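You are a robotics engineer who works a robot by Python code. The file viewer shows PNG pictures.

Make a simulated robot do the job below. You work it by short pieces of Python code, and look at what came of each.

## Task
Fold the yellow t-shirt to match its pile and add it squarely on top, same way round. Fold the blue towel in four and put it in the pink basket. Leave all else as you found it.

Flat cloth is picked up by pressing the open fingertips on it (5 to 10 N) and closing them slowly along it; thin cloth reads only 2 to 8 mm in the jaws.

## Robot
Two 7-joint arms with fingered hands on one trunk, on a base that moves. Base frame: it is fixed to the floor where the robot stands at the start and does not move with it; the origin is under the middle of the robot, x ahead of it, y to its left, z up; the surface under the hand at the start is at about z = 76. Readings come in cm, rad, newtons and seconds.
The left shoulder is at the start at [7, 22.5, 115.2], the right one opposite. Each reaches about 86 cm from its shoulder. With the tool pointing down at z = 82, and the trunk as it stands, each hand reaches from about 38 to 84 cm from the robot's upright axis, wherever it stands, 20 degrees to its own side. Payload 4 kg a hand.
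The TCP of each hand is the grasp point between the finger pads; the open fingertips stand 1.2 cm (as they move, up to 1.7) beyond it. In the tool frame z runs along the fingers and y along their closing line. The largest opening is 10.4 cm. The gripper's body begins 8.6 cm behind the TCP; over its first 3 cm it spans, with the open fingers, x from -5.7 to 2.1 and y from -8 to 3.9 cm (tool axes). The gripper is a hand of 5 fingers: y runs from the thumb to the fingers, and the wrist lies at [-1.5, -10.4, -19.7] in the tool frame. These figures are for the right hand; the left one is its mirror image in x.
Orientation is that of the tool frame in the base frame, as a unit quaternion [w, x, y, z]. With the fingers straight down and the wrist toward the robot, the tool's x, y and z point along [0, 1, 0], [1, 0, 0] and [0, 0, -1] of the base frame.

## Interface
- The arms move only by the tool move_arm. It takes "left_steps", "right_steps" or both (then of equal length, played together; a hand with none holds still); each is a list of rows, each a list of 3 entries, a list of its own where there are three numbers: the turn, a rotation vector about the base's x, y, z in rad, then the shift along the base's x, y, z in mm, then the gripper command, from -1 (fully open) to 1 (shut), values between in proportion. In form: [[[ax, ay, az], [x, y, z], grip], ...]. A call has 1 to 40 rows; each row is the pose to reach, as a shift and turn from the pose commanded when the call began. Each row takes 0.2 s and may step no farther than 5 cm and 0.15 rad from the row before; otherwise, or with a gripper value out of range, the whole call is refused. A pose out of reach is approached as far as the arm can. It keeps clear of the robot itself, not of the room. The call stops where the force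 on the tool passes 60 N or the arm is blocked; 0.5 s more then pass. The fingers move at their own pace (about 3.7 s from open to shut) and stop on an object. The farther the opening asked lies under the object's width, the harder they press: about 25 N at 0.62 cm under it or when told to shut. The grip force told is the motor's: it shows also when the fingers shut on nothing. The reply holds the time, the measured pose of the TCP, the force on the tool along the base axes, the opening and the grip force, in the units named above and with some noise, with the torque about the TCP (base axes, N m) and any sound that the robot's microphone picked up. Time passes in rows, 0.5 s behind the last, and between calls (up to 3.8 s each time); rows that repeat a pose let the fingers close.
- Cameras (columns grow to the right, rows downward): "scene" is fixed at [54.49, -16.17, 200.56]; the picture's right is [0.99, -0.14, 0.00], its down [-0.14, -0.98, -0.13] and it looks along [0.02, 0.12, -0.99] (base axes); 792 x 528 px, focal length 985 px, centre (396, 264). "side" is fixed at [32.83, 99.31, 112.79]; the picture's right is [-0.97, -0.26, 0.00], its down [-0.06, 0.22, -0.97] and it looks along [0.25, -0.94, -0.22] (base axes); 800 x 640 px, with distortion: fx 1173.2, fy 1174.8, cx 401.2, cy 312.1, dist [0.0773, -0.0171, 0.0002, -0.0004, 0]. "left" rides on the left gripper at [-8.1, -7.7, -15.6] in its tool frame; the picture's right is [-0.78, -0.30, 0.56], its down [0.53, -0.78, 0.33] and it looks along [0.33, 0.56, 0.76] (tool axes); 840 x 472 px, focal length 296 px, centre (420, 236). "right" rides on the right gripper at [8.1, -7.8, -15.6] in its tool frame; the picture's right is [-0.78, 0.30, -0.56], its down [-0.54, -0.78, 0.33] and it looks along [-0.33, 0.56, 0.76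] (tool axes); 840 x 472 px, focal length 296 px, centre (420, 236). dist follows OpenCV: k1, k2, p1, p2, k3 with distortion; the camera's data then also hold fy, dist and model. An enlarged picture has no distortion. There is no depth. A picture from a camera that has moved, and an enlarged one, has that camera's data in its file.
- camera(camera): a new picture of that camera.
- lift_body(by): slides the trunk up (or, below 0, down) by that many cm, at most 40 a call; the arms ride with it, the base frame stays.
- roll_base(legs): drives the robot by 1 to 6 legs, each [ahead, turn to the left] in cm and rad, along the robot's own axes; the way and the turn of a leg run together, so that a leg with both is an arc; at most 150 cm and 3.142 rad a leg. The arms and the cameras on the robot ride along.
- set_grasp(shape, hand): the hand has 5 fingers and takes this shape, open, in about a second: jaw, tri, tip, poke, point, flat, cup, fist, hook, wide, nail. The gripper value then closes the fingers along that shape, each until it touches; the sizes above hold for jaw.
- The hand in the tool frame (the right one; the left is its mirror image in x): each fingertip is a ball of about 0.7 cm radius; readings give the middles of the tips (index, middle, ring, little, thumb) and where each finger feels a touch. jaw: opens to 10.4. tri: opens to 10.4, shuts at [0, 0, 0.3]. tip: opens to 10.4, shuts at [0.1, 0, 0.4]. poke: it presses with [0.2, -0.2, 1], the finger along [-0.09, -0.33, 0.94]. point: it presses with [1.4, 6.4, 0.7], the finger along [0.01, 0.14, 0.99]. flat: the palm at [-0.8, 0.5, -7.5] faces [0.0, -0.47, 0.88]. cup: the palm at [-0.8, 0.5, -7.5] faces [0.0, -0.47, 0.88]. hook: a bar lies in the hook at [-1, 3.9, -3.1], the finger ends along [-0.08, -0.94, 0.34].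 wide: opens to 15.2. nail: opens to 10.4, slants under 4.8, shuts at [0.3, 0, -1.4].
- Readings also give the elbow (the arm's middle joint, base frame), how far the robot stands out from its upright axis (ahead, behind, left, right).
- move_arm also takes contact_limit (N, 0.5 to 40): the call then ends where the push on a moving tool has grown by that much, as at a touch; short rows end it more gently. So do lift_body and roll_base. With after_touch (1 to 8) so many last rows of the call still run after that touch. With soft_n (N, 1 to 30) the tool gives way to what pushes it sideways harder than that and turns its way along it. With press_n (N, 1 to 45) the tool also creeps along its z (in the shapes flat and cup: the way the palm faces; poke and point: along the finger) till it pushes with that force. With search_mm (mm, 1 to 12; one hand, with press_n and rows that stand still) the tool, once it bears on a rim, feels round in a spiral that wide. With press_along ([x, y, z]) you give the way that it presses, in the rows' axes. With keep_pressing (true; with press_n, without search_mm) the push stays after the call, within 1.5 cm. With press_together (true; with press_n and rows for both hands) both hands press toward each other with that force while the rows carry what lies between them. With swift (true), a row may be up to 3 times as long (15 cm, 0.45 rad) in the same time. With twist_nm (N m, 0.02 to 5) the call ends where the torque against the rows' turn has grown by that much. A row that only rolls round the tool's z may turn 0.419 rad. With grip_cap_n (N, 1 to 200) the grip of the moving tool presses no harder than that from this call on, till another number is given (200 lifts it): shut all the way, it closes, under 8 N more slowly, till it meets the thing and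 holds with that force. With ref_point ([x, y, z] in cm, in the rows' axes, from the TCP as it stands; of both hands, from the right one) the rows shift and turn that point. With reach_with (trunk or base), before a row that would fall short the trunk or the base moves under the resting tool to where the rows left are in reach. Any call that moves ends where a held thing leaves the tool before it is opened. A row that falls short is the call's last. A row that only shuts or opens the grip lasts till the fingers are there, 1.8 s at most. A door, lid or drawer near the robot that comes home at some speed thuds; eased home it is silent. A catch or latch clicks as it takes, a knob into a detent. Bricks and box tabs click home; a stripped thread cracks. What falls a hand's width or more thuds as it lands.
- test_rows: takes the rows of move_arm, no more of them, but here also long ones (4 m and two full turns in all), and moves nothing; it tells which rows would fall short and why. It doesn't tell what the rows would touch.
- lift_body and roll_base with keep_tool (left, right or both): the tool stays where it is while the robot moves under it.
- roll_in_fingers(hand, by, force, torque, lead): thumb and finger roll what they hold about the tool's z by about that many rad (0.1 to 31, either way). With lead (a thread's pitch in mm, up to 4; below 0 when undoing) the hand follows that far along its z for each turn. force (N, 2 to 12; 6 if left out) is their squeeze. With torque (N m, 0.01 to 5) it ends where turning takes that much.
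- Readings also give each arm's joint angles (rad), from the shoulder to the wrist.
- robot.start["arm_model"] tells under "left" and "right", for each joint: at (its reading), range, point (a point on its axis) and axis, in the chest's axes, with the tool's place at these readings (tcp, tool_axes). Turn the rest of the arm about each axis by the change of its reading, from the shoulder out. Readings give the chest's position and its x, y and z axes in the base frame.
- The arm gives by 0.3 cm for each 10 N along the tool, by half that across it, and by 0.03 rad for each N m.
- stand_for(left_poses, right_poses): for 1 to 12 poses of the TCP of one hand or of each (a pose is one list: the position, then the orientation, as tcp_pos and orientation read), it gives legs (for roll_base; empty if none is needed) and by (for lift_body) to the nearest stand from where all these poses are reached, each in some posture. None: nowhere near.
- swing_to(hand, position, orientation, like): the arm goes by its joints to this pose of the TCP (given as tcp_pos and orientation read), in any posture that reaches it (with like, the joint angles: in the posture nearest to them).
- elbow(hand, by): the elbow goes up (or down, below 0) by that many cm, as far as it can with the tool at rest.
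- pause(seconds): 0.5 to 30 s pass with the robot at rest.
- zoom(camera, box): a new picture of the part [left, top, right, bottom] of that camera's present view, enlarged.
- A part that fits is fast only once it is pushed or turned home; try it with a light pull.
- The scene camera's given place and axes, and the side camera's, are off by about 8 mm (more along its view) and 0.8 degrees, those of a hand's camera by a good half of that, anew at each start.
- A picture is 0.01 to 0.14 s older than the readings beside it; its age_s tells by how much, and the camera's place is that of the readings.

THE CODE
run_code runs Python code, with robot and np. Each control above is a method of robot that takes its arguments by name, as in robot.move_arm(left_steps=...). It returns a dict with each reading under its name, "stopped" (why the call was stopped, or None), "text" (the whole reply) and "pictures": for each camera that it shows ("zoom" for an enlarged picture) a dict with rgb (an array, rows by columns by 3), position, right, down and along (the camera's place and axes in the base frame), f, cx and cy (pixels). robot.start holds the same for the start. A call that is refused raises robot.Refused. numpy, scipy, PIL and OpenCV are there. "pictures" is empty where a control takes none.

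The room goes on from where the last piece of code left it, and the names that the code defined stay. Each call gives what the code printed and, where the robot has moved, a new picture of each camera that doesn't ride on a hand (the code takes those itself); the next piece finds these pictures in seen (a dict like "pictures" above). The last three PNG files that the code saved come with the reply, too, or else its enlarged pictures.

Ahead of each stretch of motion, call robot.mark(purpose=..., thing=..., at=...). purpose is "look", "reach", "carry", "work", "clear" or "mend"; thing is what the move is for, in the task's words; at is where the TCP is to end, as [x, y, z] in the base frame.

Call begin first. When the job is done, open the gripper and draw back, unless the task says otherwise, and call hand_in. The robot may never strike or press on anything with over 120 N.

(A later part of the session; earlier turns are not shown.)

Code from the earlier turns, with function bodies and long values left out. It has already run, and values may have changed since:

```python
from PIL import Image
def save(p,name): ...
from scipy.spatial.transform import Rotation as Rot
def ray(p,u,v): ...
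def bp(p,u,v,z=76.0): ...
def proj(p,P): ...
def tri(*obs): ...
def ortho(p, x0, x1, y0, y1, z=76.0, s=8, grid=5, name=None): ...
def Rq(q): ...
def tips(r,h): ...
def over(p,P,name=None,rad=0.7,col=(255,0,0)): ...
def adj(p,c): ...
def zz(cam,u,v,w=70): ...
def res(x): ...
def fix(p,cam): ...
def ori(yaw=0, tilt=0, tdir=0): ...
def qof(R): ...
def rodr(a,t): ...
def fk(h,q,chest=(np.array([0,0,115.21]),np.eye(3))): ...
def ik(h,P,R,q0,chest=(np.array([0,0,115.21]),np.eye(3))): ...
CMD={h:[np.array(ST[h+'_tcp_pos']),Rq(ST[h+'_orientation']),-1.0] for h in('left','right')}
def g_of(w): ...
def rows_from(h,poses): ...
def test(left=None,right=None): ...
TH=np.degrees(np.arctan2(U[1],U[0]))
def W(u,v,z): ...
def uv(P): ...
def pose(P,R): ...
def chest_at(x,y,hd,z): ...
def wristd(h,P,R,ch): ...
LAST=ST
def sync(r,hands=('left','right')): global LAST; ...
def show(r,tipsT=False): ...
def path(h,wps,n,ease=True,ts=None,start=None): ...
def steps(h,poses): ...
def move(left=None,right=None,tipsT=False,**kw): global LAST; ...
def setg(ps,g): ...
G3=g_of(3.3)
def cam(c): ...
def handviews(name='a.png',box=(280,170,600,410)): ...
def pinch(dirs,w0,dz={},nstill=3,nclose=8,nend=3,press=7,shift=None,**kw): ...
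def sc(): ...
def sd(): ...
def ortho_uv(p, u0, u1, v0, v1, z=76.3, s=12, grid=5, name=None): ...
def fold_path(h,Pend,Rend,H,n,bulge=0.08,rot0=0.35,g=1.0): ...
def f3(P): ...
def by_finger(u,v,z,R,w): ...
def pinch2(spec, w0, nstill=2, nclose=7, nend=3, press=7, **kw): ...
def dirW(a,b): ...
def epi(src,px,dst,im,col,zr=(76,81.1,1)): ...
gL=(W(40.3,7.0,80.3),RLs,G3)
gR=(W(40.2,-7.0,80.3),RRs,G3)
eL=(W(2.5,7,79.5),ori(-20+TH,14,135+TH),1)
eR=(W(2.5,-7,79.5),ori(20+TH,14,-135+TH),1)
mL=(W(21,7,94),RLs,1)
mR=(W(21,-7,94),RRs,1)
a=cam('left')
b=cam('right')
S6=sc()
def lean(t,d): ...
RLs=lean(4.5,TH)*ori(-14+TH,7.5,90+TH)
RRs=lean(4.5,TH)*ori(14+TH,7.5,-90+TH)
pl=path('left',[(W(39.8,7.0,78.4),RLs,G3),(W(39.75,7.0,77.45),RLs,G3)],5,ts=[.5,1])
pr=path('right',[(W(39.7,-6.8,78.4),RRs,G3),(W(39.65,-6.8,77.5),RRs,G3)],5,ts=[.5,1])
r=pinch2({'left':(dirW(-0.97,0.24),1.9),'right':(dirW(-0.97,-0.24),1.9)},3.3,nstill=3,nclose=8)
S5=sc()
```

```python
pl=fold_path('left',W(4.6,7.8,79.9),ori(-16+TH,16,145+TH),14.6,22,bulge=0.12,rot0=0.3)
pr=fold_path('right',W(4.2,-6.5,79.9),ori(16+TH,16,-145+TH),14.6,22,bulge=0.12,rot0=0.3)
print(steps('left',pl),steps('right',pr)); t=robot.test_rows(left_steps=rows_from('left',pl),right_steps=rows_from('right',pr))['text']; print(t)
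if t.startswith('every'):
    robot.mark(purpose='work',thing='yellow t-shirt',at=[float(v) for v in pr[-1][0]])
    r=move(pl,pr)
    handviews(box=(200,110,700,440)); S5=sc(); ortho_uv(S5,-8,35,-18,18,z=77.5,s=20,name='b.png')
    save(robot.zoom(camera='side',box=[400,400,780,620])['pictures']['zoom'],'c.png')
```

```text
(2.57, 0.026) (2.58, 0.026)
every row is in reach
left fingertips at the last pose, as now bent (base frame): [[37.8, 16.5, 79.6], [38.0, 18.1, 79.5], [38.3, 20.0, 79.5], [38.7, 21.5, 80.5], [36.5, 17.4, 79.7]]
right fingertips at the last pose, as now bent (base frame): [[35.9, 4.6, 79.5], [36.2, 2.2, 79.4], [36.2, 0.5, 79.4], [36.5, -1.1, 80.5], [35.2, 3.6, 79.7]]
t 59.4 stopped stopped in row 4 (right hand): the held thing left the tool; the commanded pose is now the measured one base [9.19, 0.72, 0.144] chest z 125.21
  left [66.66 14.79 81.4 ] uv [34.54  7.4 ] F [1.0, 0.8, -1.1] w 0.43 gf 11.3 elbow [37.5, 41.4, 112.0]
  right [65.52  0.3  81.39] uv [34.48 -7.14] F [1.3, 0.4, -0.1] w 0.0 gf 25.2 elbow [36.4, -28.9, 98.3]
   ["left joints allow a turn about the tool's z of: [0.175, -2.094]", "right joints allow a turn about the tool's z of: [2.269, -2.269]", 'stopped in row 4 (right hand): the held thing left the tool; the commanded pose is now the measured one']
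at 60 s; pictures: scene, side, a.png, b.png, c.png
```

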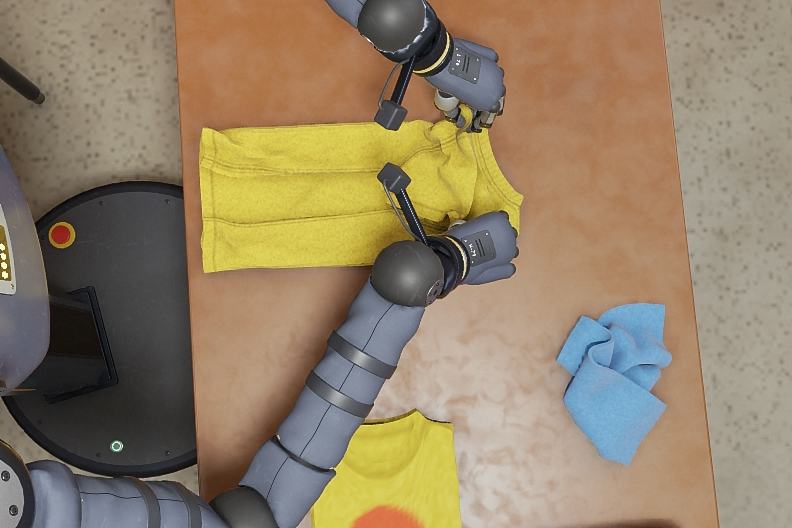

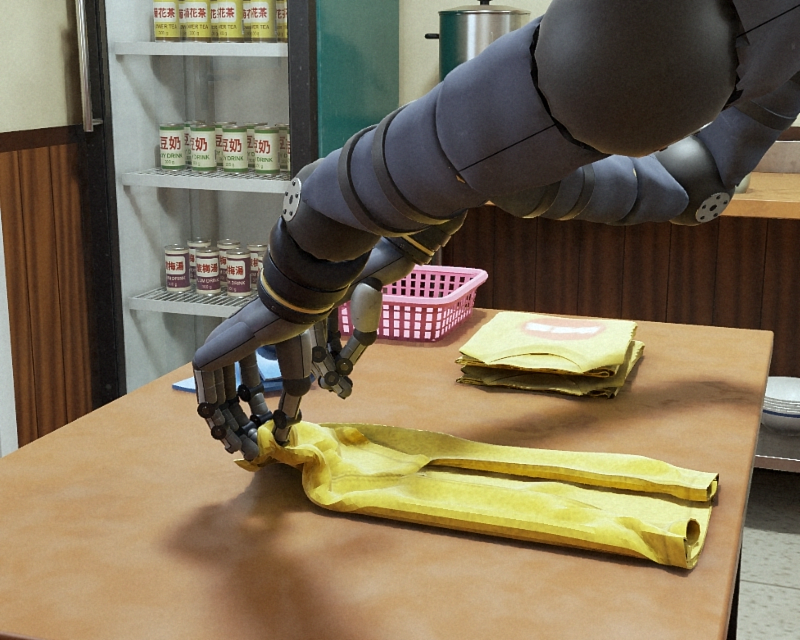

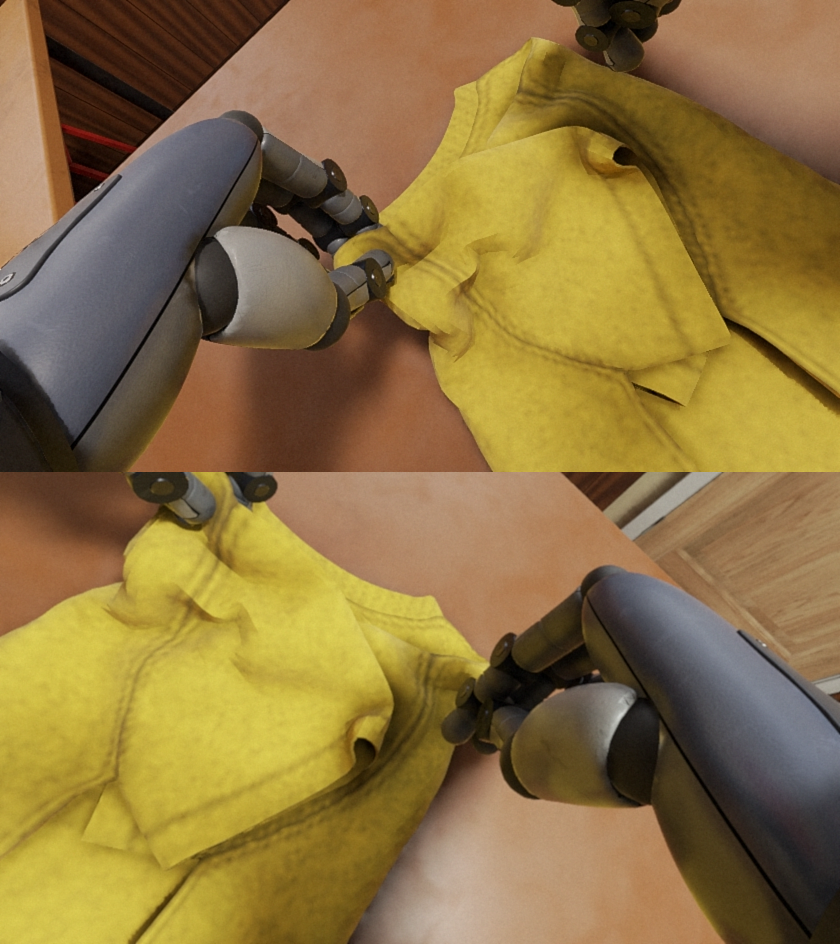

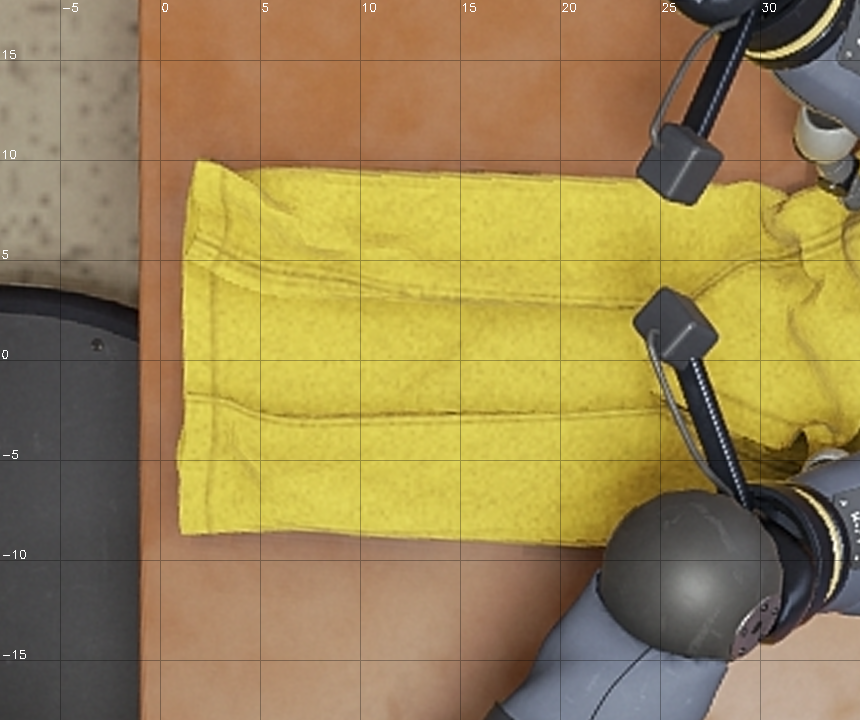

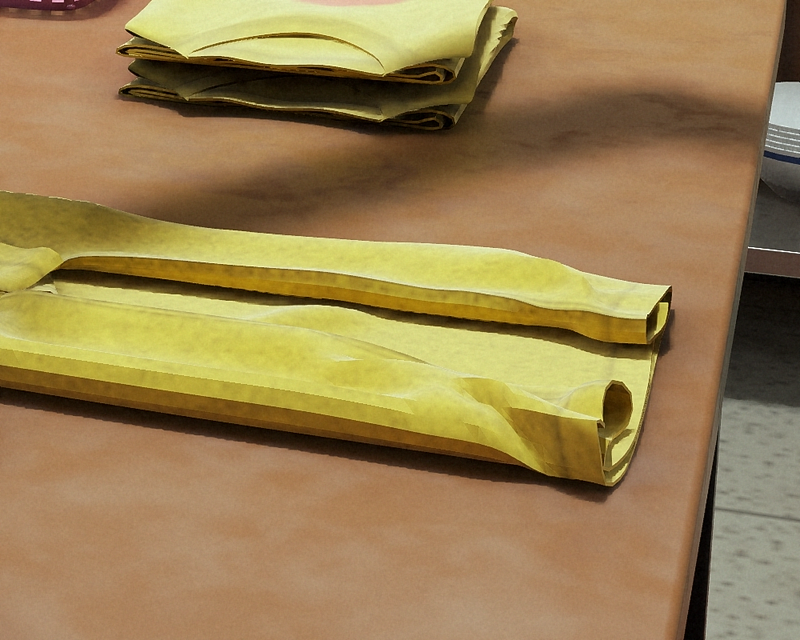

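```python
robot.mark(purpose='mend',thing='yellow t-shirt',at=[float(v) for v in W(39,-6.6,80.5)])
W4=4.6; G4=g_of(W4)
pl=setg(path('left',[(W(37.0,7.4,80.2),RLs,1),(W(39.0,7.3,78.2),RLs,1)],9),1.0)
pr=setg(path('right',[(W(37.5,-6.9,81.6),RRs,G4),(W(39.3,-6.6,80.6),RRs,G4)],9),G4)
r=move(pl,pr)
a=cam('left'); b=cam('right')
Image.fromarray(np.hstack([ortho_uv(a,30,48,-14,4,z=76.8,s=28,grid=2),ortho_uv(b,30,48,-14,4,z=76.8,s=28,grid=2)])).save('a.png'); S6=sc(); ortho_uv(S6,-5,50,-20,20,z=76.8,s=16,name='b.png')
for h in('left','right'): print([f3(t_) for t_ in tips(r,h)])
handviews('c.png',box=(240,80,680,420));
```

```text
t 62.0 stopped None base [9.19, 0.72, 0.144] chest z 125.22
  left [71.17 14.35 78.15] uv [39.07  7.29] F [0.5, 1.1, 0.2] w 0.39 gf 11.3 elbow [39.4, 36.7, 110.4]
  right [70.46  0.47 80.59] uv [39.39 -6.6 ] F [-0.5, 0.9, 0.2] w 4.6 gf 0.2 elbow [39.0, -26.6, 99.5]
   ["left joints allow a turn about the tool's z of: [0.0, -1.571]", "right joints allow a turn about the tool's z of: [1.745, -1.745]"]
[array([40.02,  6.28, 77.65]), array([40.1 ,  8.1 , 77.64]), array([40.12,  9.93, 77.8 ]), array([40.76, 11.4 , 78.71]), array([38.82,  7.01, 78.19])]
[array([42.09, -5.23, 80.14]), array([42.63, -6.89, 79.95]), array([43.07, -8.53, 79.98]), array([ 43.56, -10.13,  80.96]), array([36.35, -7.3 , 80.42])]
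at 62 s; pictures: scene, side, a.png, b.png, c.png
```

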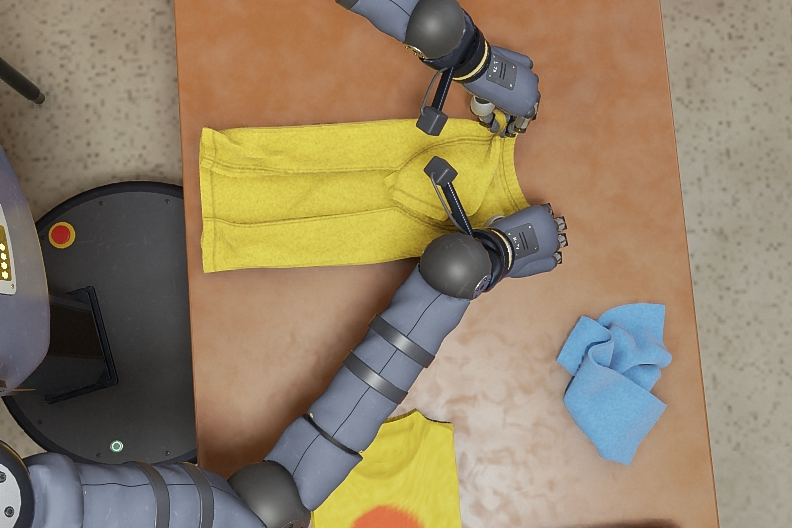

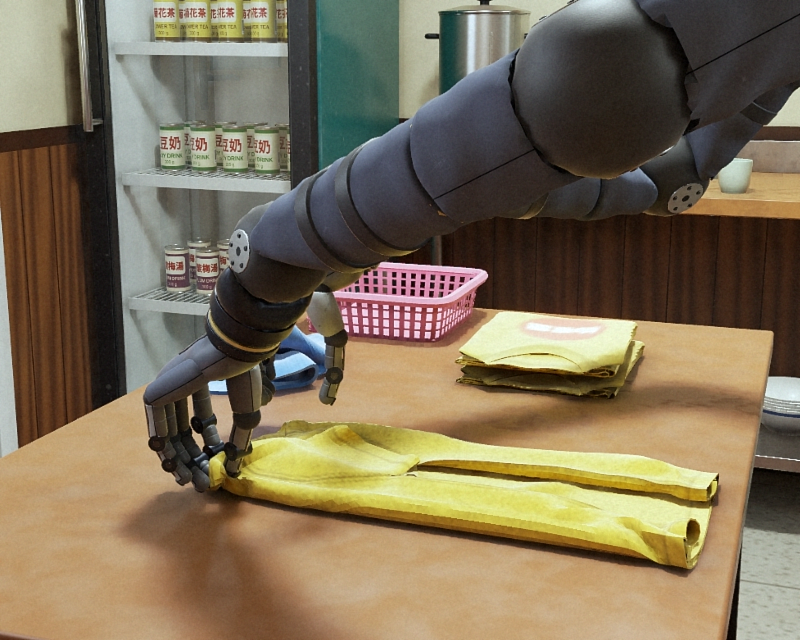

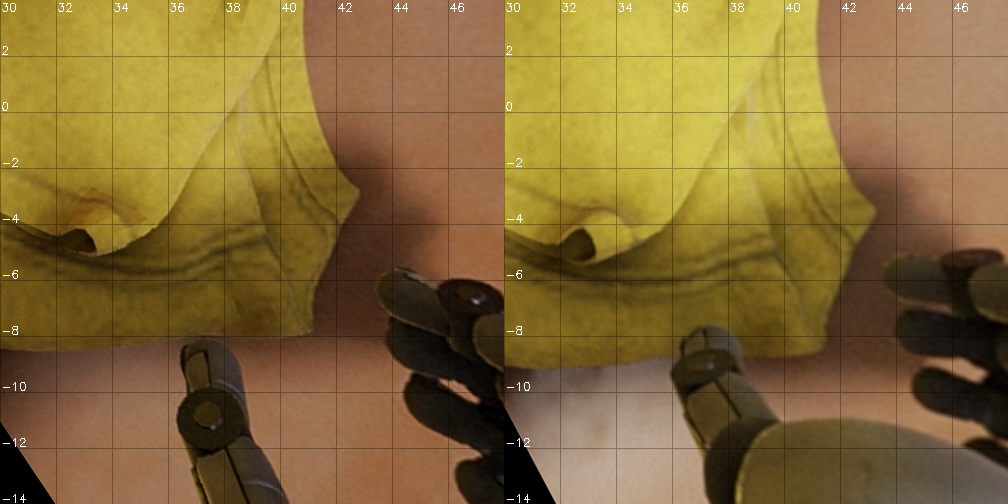

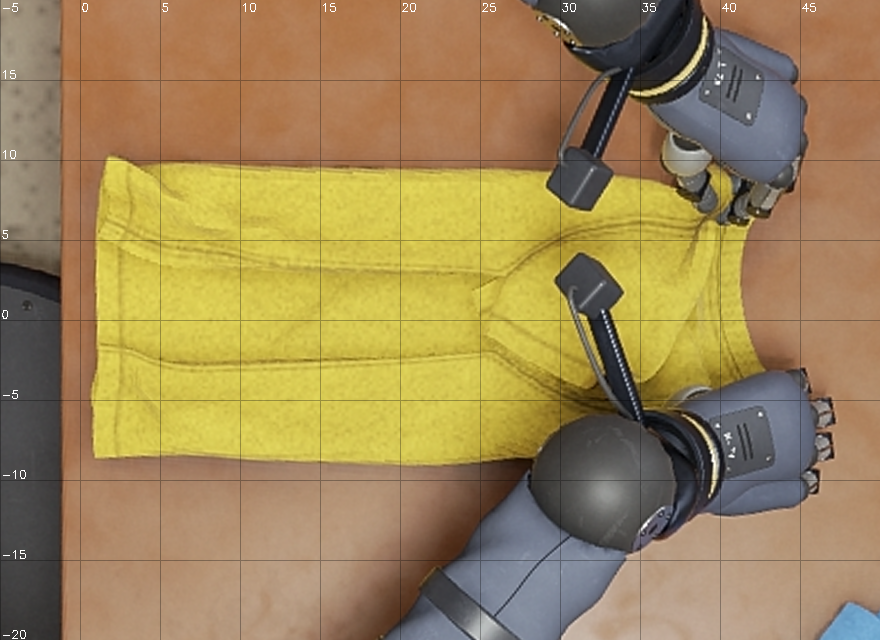

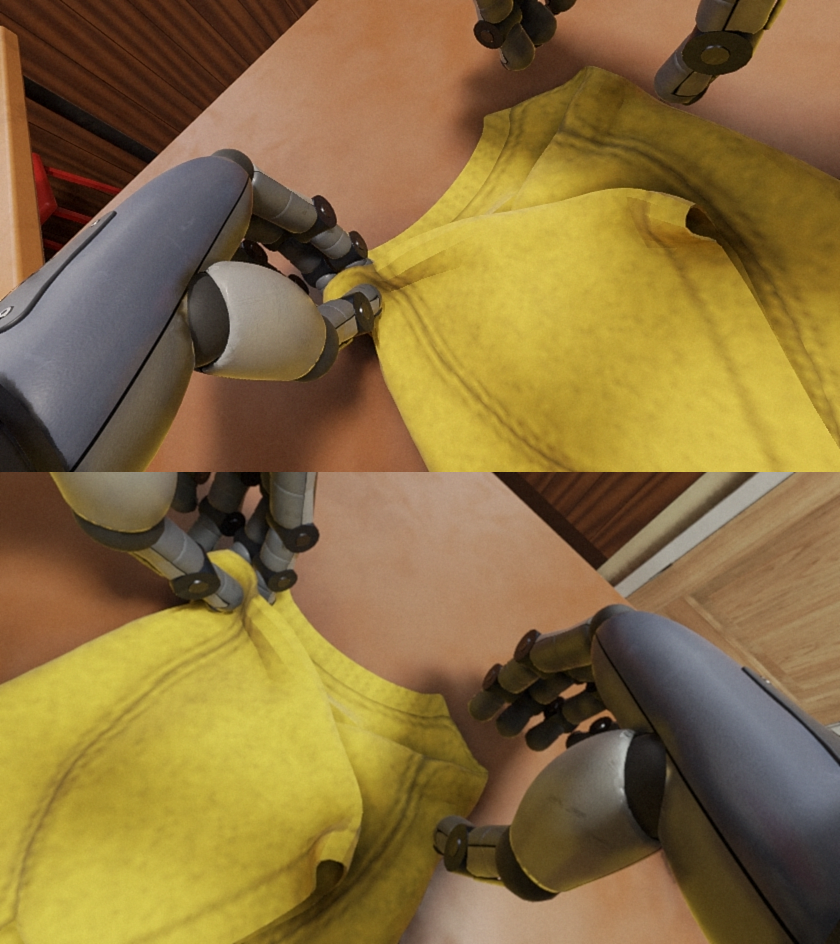

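```python
W4=4.4; G4=g_of(W4)
pr=path('right',[(W(38.35,-6.2,78.6),RRs,G4),(W(38.25,-6.15,77.35),RRs,G4)],5,ts=[.5,1])
r=move(None,pr)
r=pinch2({'right':(dirW(-0.97,-0.24),1.7)},W4,nstill=2,nclose=10,press=8,grip_cap_n=12)
handviews(box=(240,80,680,420)); save(robot.zoom(camera='right',box=[350,250,510,350])['pictures']['zoom'],'b.png')
```

```text
t 63.5 stopped None base [9.19, 0.72, 0.144] chest z 125.22
  left [71.13 14.39 78.2 ] uv [39.03  7.33] F [0.6, 1.0, 0.1] w 0.39 gf 11.1 elbow [39.4, 36.8, 110.4]
  right [69.48  1.01 77.55] uv [38.38 -6.14] F [1.6, 0.6, 5.2] w 4.41 gf 0.1 elbow [38.0, -26.0, 98.6]
   ["right joints allow a turn about the tool's z of: [1.745, -1.571]"]
t 66.9 stopped None base [9.19, 0.72, 0.144] chest z 125.22
  left [71.11 14.38 78.21] uv [39.01  7.32] F [0.5, 0.7, 0.0] w 0.39 gf 11.1 elbow [39.4, 36.8, 110.4]
    tips [[-0.68, 1.18, 0.56], [1.09, 0.82, 0.32], [2.83, 0.4, -0.08], [4.26, 0.63, -1.22], [-0.33, -0.18, 0.02]]
  right [67.91  0.98 77.33] uv [36.81 -6.28] F [2.9, 2.4, 8.5] w 1.33 gf 11.6 elbow [36.8, -26.7, 98.0]
    tips [[0.45, 1.12, 0.28], [-1.13, 1.07, 0.18], [-2.82, 0.91, 0.05], [-4.3, 1.13, -1.22], [0.21, -0.51, 0.1]]
   ["right joints allow a turn about the tool's z of: [1.745, -1.745]"]
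at 67 s; pictures: scene, side, a.png, b.png
```

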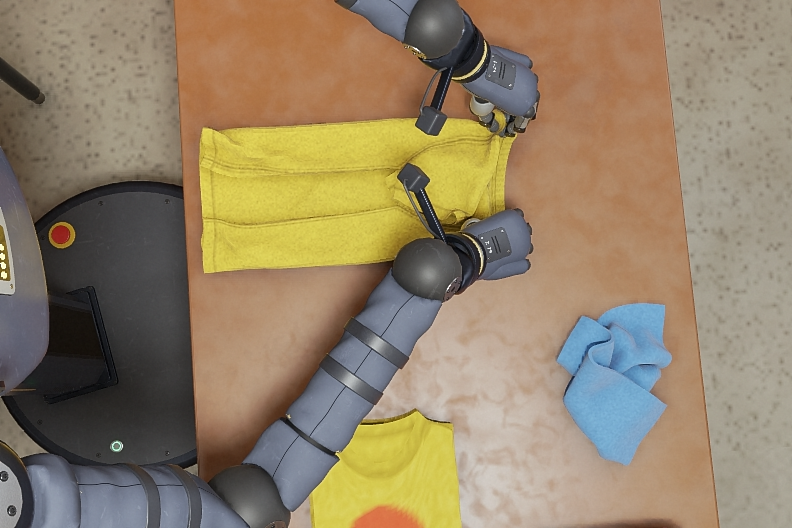

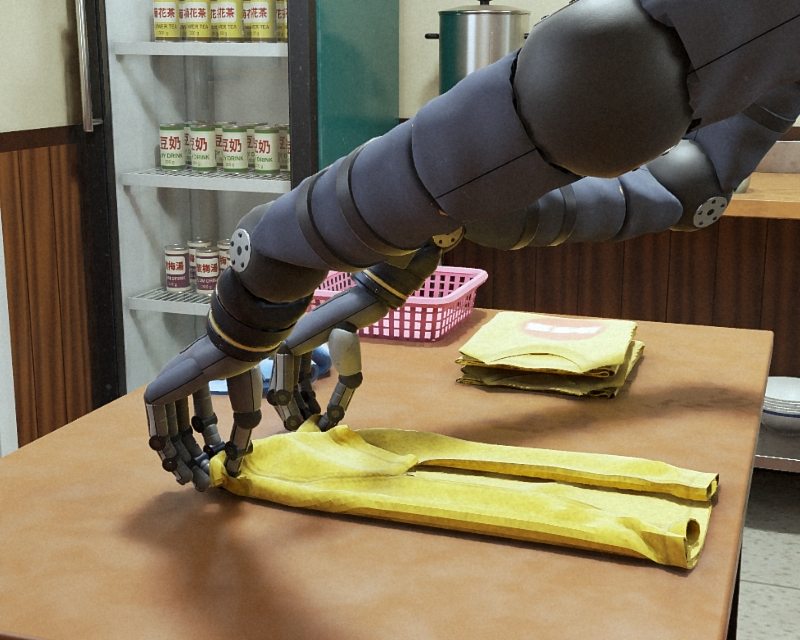

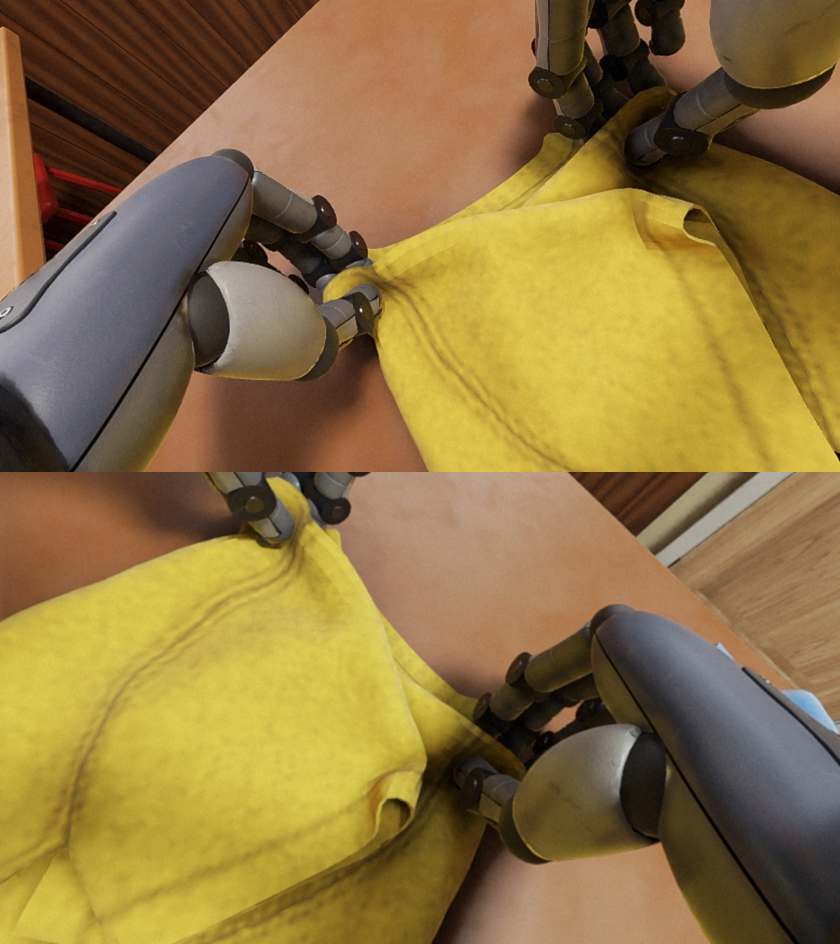

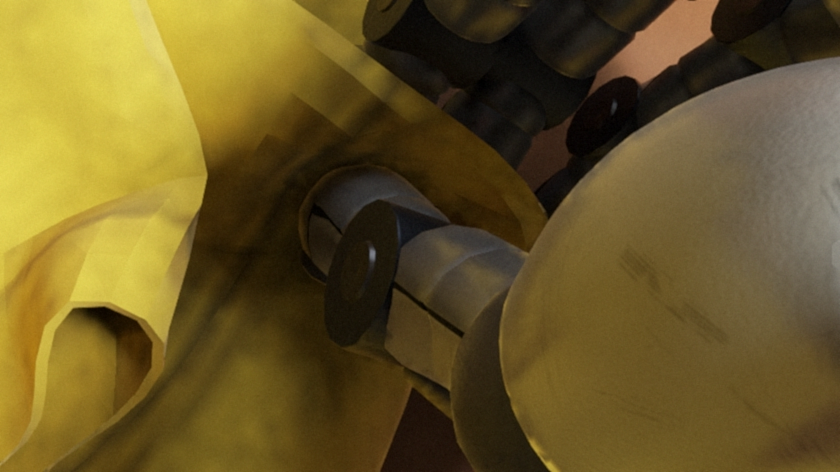

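```python
pl=fold_path('left',W(5.2,7.8,79.9),ori(-16+TH,16,145+TH),14.3,24,bulge=0.14,rot0=0.3)
pr=fold_path('right',W(6.4,-6.1,79.9),ori(16+TH,16,-145+TH),13.6,24,bulge=0.14,rot0=0.3)
print(steps('left',pl),steps('right',pr)); t=robot.test_rows(left_steps=rows_from('left',pl),right_steps=rows_from('right',pr))['text']; print(t)
if t.startswith('every'):
    robot.mark(purpose='work',thing='yellow t-shirt',at=[float(v) for v in pr[-1][0]])
    r=move(pl,pr,grip_cap_n=12)
    handviews(box=(200,110,700,440)); S5=sc(); ortho_uv(S5,-8,35,-18,18,z=77.5,s=20,name='b.png')
    save(robot.zoom(camera='side',box=[400,400,780,620])['pictures']['zoom'],'c.png')
```

```text
(2.45, 0.024) (2.25, 0.024)
every row is in reach
left fingertips at the last pose, as now bent (base frame): [[38.4, 16.3, 79.8], [38.7, 18.1, 79.7], [38.8, 19.9, 79.7], [39.3, 21.4, 80.8], [37.2, 17.2, 79.8]]
right fingertips at the last pose, as now bent (base frame): [[38.4, 4.0, 79.6], [38.7, 2.4, 79.6], [38.9, 0.7, 79.6], [39.1, -0.9, 80.7], [36.9, 3.4, 79.5]]
t 72.2 stopped None base [9.19, 0.72, 0.144] chest z 125.14
  left [37.41 17.42 79.84] uv [5.18 7.85] F [0.3, -1.4, -1.1] w 0.23 gf 5.7 elbow [16.3, 52.6, 109.1]
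  right [37.44  3.31 79.6 ] uv [ 6.25 -6.22] F [1.8, 1.5, -0.1] w 0.9 gf 5.3 elbow [20.1, -33.7, 94.8]
   ["left joints allow a turn about the tool's z of: [5.061, -2.269]", "right joints allow a turn about the tool's z of: [1.222, -2.269]"]
at 73 s; pictures: scene, side, a.png, b.png, c.png
```

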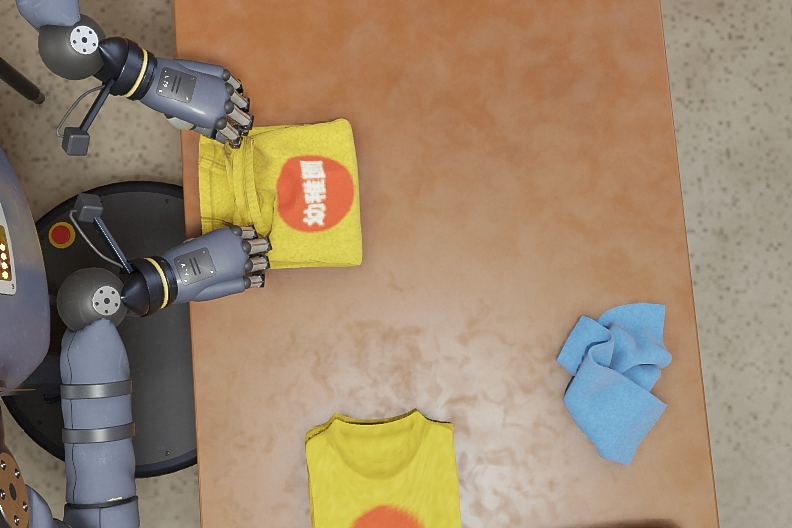

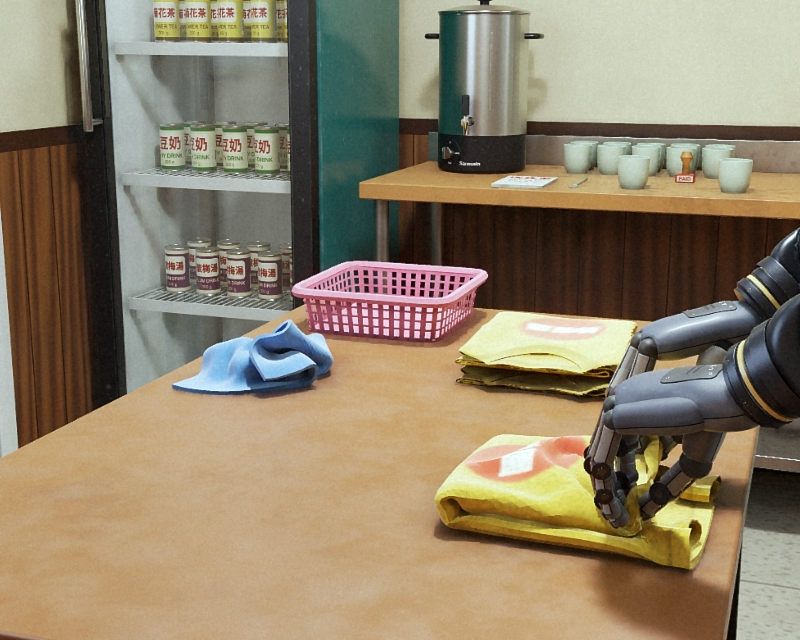

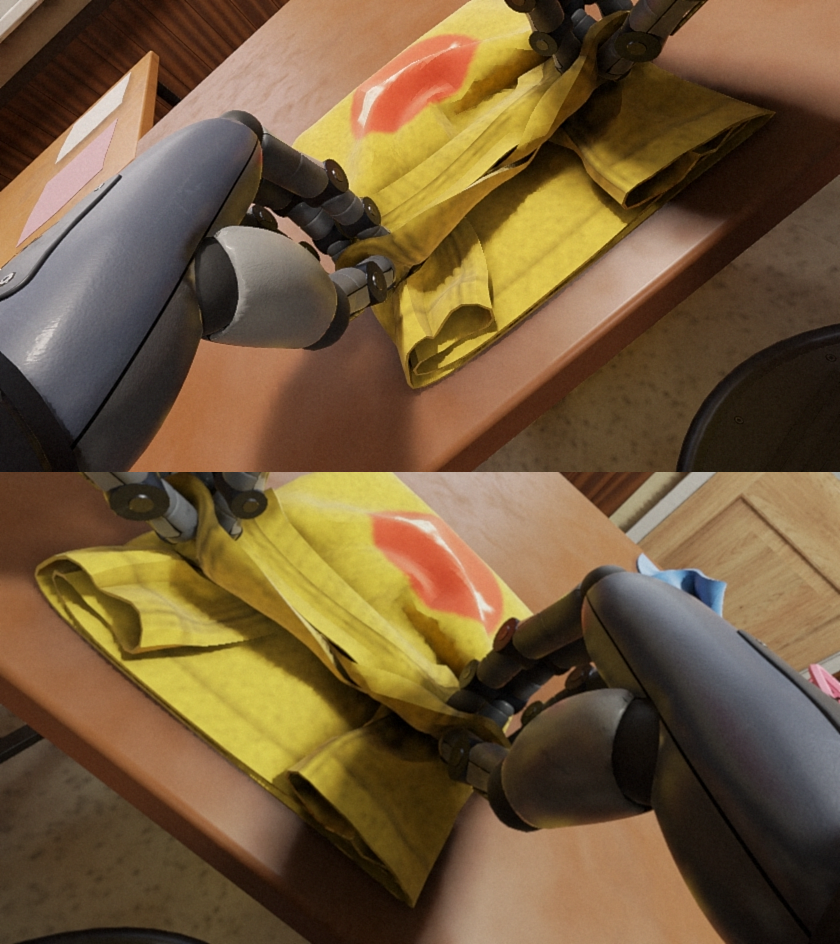

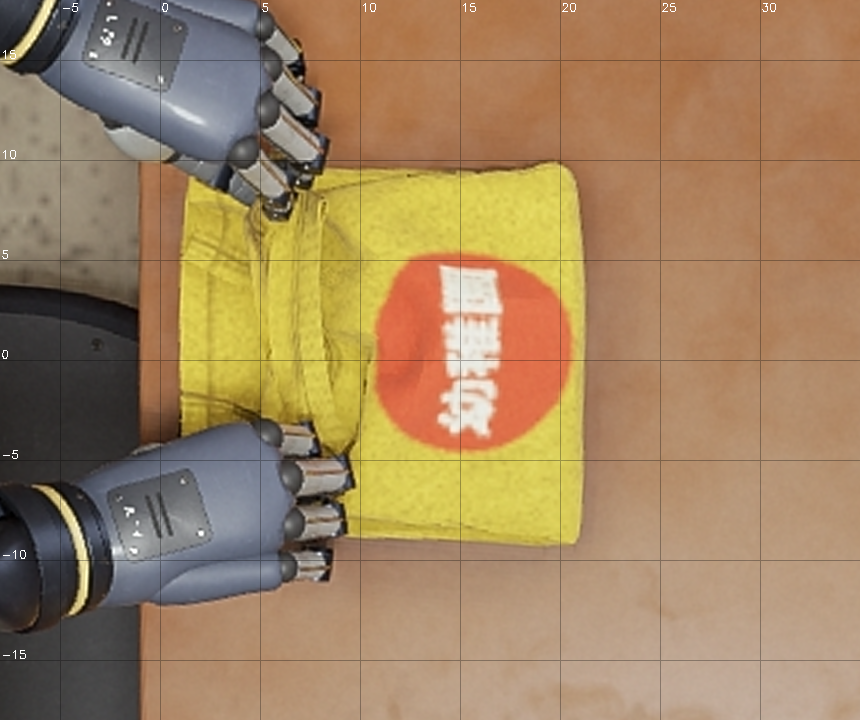

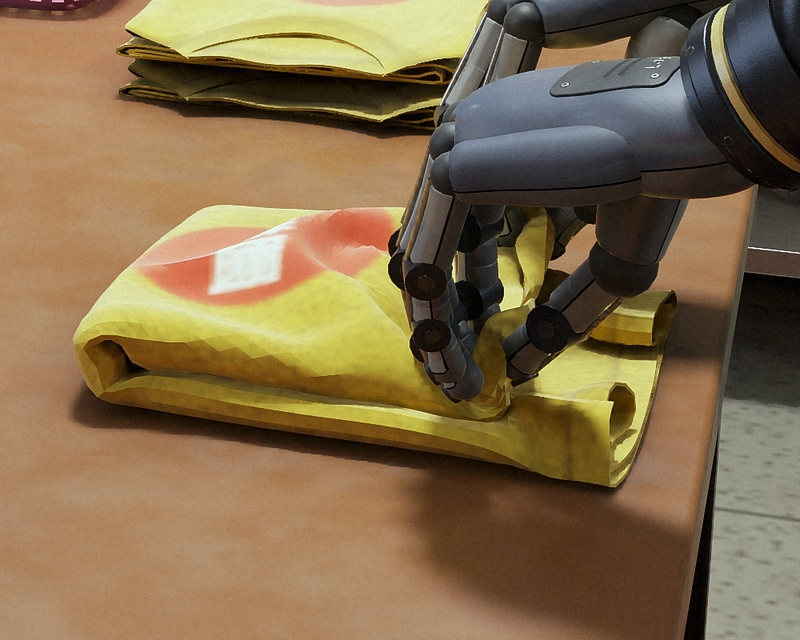

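```python
robot.mark(purpose='clear',thing='yellow t-shirt',at=[float(v) for v in W(6.4,-7,83)])
RLo=ori(-20+TH,9,110+TH); RRo=ori(20+TH,9,-110+TH)
pl=setg(path('left',[(W(5.2,7.9,80.2),CMD['left'][1],G3),(W(5.3,8.2,81.2),RLo,G3),(W(5.3,8.6,83.2),RLo,G3)],10,ts=[.4,.7,1],ease=False),G3)
pr=setg(path('right',[(W(6.4,-6.3,80.2),CMD['right'][1],G3),(W(6.5,-6.6,81.2),RRo,G3),(W(6.5,-7.0,83.2),RRo,G3)],10,ts=[.4,.7,1],ease=False),G3)
r=move(pl,pr)
handviews(box=(250,130,700,440)); S5=sc(); ortho_uv(S5,-8,35,-18,18,z=78,s=20,name='b.png')
save(robot.zoom(camera='side',box=[400,400,780,620])['pictures']['zoom'],'c.png')
```

```text
t 76.5 stopped None base [9.19, 0.72, 0.144] chest z 125.24
  left [37.64 18.21 83.19] uv [5.35 8.65] F [0.5, -1.3, 0.3] w 3.2 gf 0.1 elbow [18.5, 54.0, 112.9]
  right [37.46  2.38 82.89] uv [ 6.34 -7.15] F [1.4, 1.4, -0.5] w 3.31 gf 0.0 elbow [22.8, -35.0, 95.7]
   ["left joints allow a turn about the tool's z of: [0.873, -1.396]", "right joints allow a turn about the tool's z of: [1.222, -5.061]"]
at 77 s; pictures: scene, side, a.png, b.png, c.png
```

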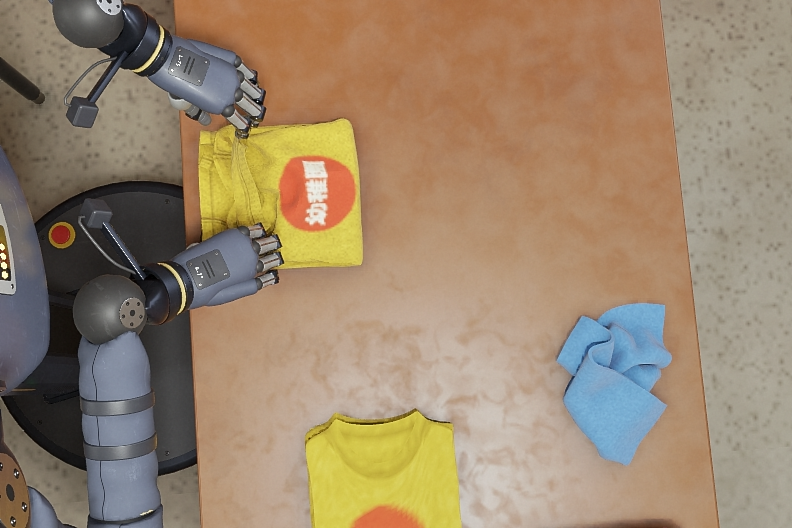

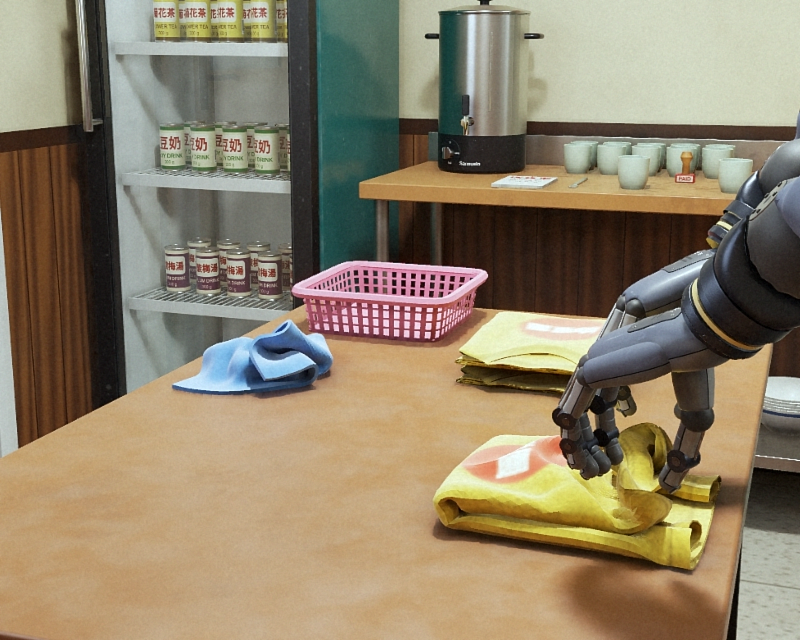

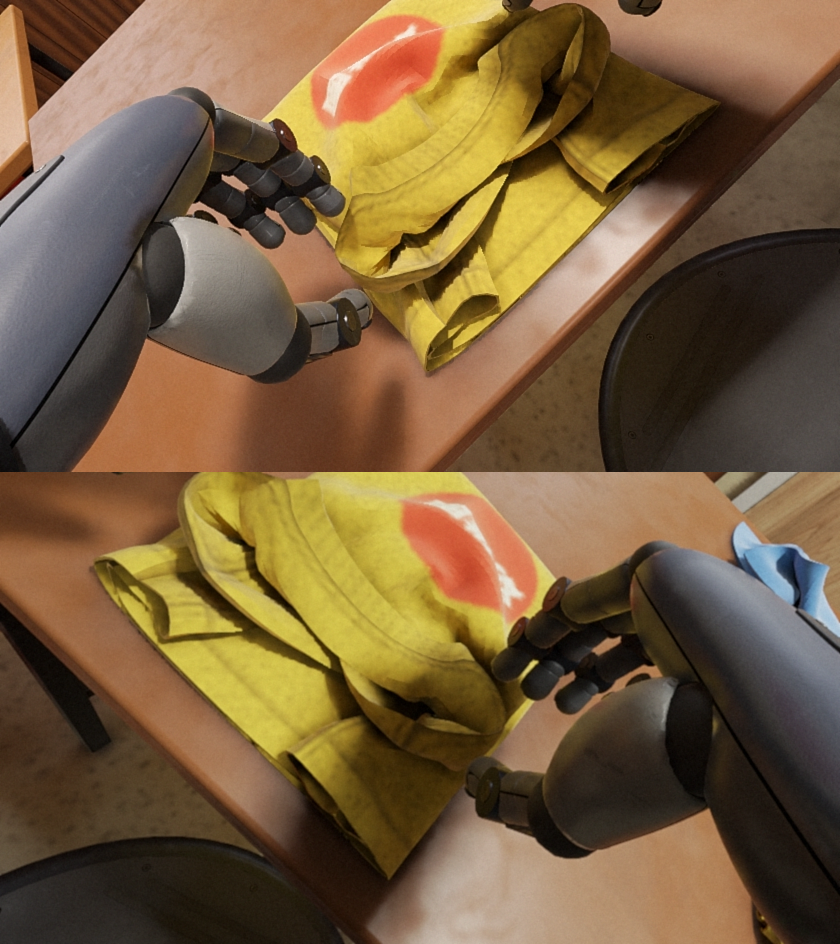

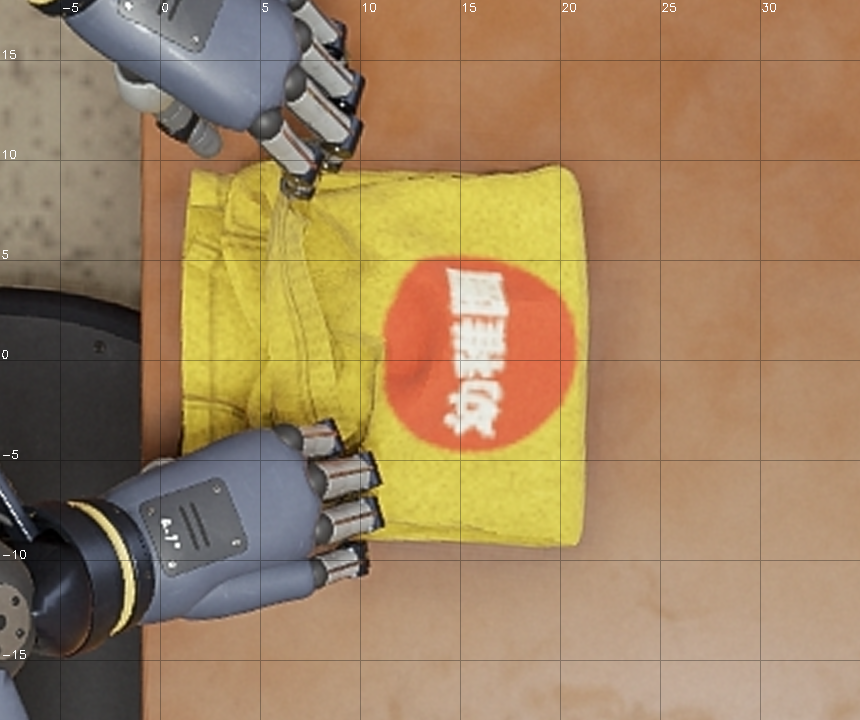

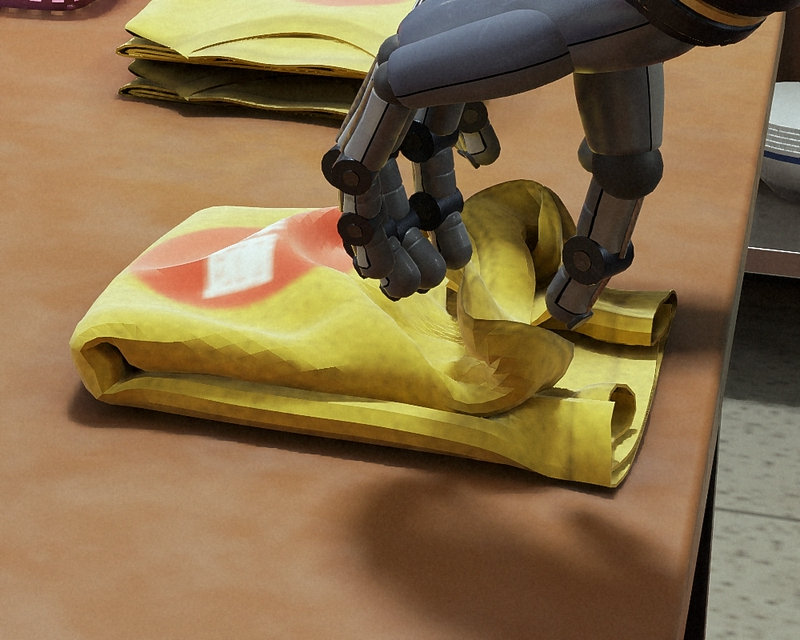

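```python
a=robot.zoom(camera='left',box=[400,130,660,330])['pictures']['zoom']; b=robot.zoom(camera='right',box=[210,100,470,310])['pictures']['zoom']
c=fix(robot.zoom(camera='scene',box=[185,115,365,250])['pictures']['zoom'],'scene')
save(a,'a.png'); save(b,'b.png'); save(c,'c.png')
for h in('left','right'): print([f3(t_) for t_ in tips(LAST,h)])
```

```text
[array([ 7.29,  7.31, 83.11]), array([ 8.02,  8.88, 82.86]), array([ 8.67, 10.43, 83.19]), array([ 9.1 , 11.95, 84.16]), array([ 3.09,  9.38, 82.62])]
[array([ 8.37, -5.85, 82.8 ]), array([ 9.03, -7.26, 82.57]), array([ 9.52, -9.01, 82.79]), array([ 10.17, -10.31,  83.81]), array([ 4.18, -7.96, 82.35])]
at 77 s; pictures: a.png, b.png, c.png
```

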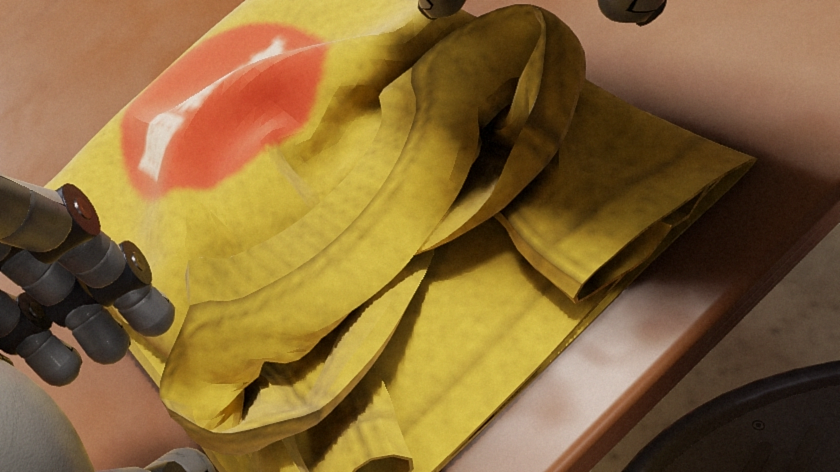

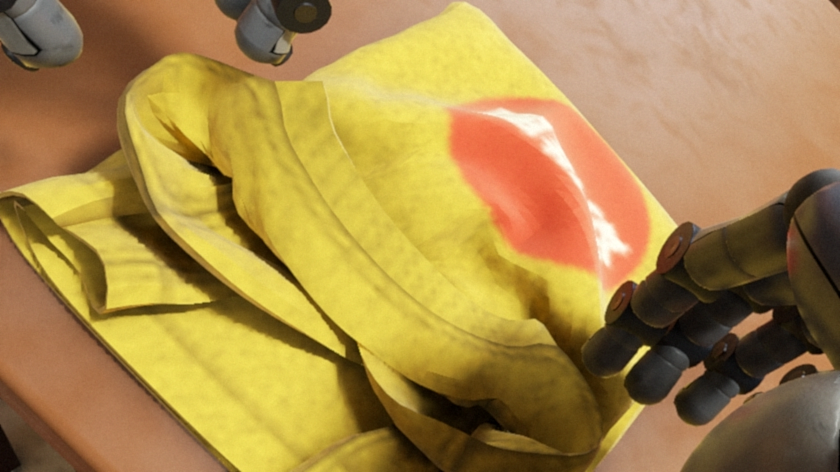

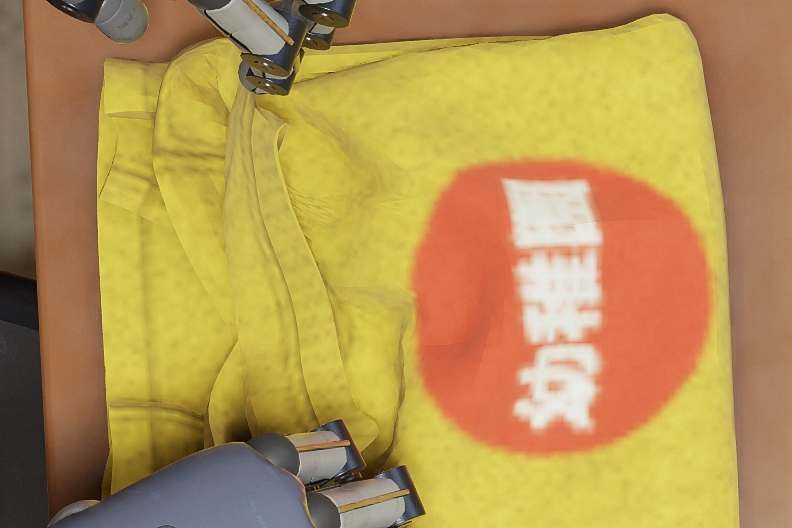

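```python
for nm,o in {'neckL':((a,190,262),(b,322,82),(c,286,125)),'neckR':((a,381,95),(b,540,320),(c,378,435)),'seamL':((a,190,305),(b,275,82)),'seamR':((a,413,68),(b,555,346)),
             'cornerR':((a,530,7),(b,600,440)),'cornerL':((a,165,400),(b,170,55)),'cross':((a,425,252),(b,360,348),(c,238,343)),'printTop':((a,270,145),(b,497,228),(c,415,290)),'hemR':((a,755,158),(c,104,528)),'foldL':((b,462,3),(c,675,15))}.items():
    X,e=tri(*o); print(nm,f3(X),e)
```

```text
neckL [ 8.05  5.79 82.79] [0.14, 0.17, 0.1]
neckR [10.14 -3.52 79.31] [0.3, 0.25, 0.27]
seamL [ 7.11  6.68 82.46] [0.1, 0.1]
seamR [10.   -4.65 79.29] [0.09, 0.09]
cornerR [ 7.94 -7.91 79.95] [0.18, 0.18]
cornerL [ 5.76  9.12 81.74] [0.02, 0.02]
cross [ 5.48 -0.03 77.56] [0.11, 0.12, 0.09]
printTop [11.6   0.47 79.84] [0.21, 0.51, 0.32]
hemR [ 0.52 -6.25 78.81] [0.55, 0.55]
foldL [20.3   9.41 79.31] [0.15, 0.15]
at 77 s; pictures: none, as the robot has not moved
```

```python
robot.mark(purpose='mend',thing='yellow t-shirt',at=[float(v) for v in W(0,7.3,83)])
seqL=[(8.3,8.2,83.4,3.7),(9.3,8.0,83.6,4.2),(10.2,7.4,83.2,4.7),(10.6,6.8,82.3,5.2),(10.4,6.4,81.4,5.7),(9.6,6.3,81.0,6),(8.5,6.3,81.0,6),(7.3,6.3,81.1,6),(6.1,6.3,81.2,6),(4.9,6.3,81.2,6),(3.8,6.3,81.2,6),(3.0,6.4,81.6,6),(2.7,6.6,82.6,6),(2.8,7,83.8,6)]
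pl=[by_finger(u_,v_,z_,RLo,w_) for u_,v_,z_,w_ in seqL]
pr=path('right',[by_finger(10.6,-6.0,83.0,RRo,5),by_finger(11.3,-5.6,82.3,RRo,6)],len(pl))
print(steps('left',pl),steps('right',pr)); t=robot.test_rows(left_steps=rows_from('left',pl),right_steps=rows_from('right',pr))['text']; print(t)
if t.startswith('every'):
    r=move(pl,pr)
    a=robot.zoom(camera='left',box=[330,110,640,330])['pictures']['zoom']; b=robot.zoom(camera='right',box=[210,130,500,350])['pictures']['zoom']
    c=fix(robot.zoom(camera='scene',box=[185,115,365,275])['pictures']['zoom'],'scene')
    Image.fromarray(np.vstack([a['rgb'],b['rgb']]).astype(np.uint8)).save('a.png'); save(c,'b.png'); d=fix(robot.zoom(camera='side',box=[420,390,760,600])['pictures']['zoom'],'side'); save(d,'c.png')
```

```text
(1.27, 0.0) (0.17, 0.0)
every row is in reach
left fingertips at the last pose, as now bent (base frame): [[33.5, 16.8, 83.7], [34.3, 18.3, 83.5], [35.0, 19.9, 83.7], [35.6, 21.3, 84.7], [29.5, 19.2, 83.2]]
right fingertips at the last pose, as now bent (base frame): [[40.8, 3.6, 81.9], [41.4, 2.0, 81.7], [41.8, 0.4, 81.9], [42.3, -1.1, 83.0], [36.5, 1.8, 81.5]]
t 80.1 stopped None base [9.19, 0.72, 0.144] chest z 125.3
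  left [31.63 18.29 83.75] uv [-0.65  8.29] F [0.8, -1.1, -0.6] w 5.93 gf 0.1 elbow [14.8, 54.8, 113.6]
  right [38.79  2.42 82.  ] uv [ 7.67 -7.01] F [1.4, 0.5, 0.4] w 5.81 gf 0.1 elbow [23.3, -35.0, 95.8]
   ["left joints allow a turn about the tool's z of: [0.873, -0.698]", "right joints allow a turn about the tool's z of: [1.222, -1.745]"]
at 80 s; pictures: scene, side, a.png, b.png, c.png
```

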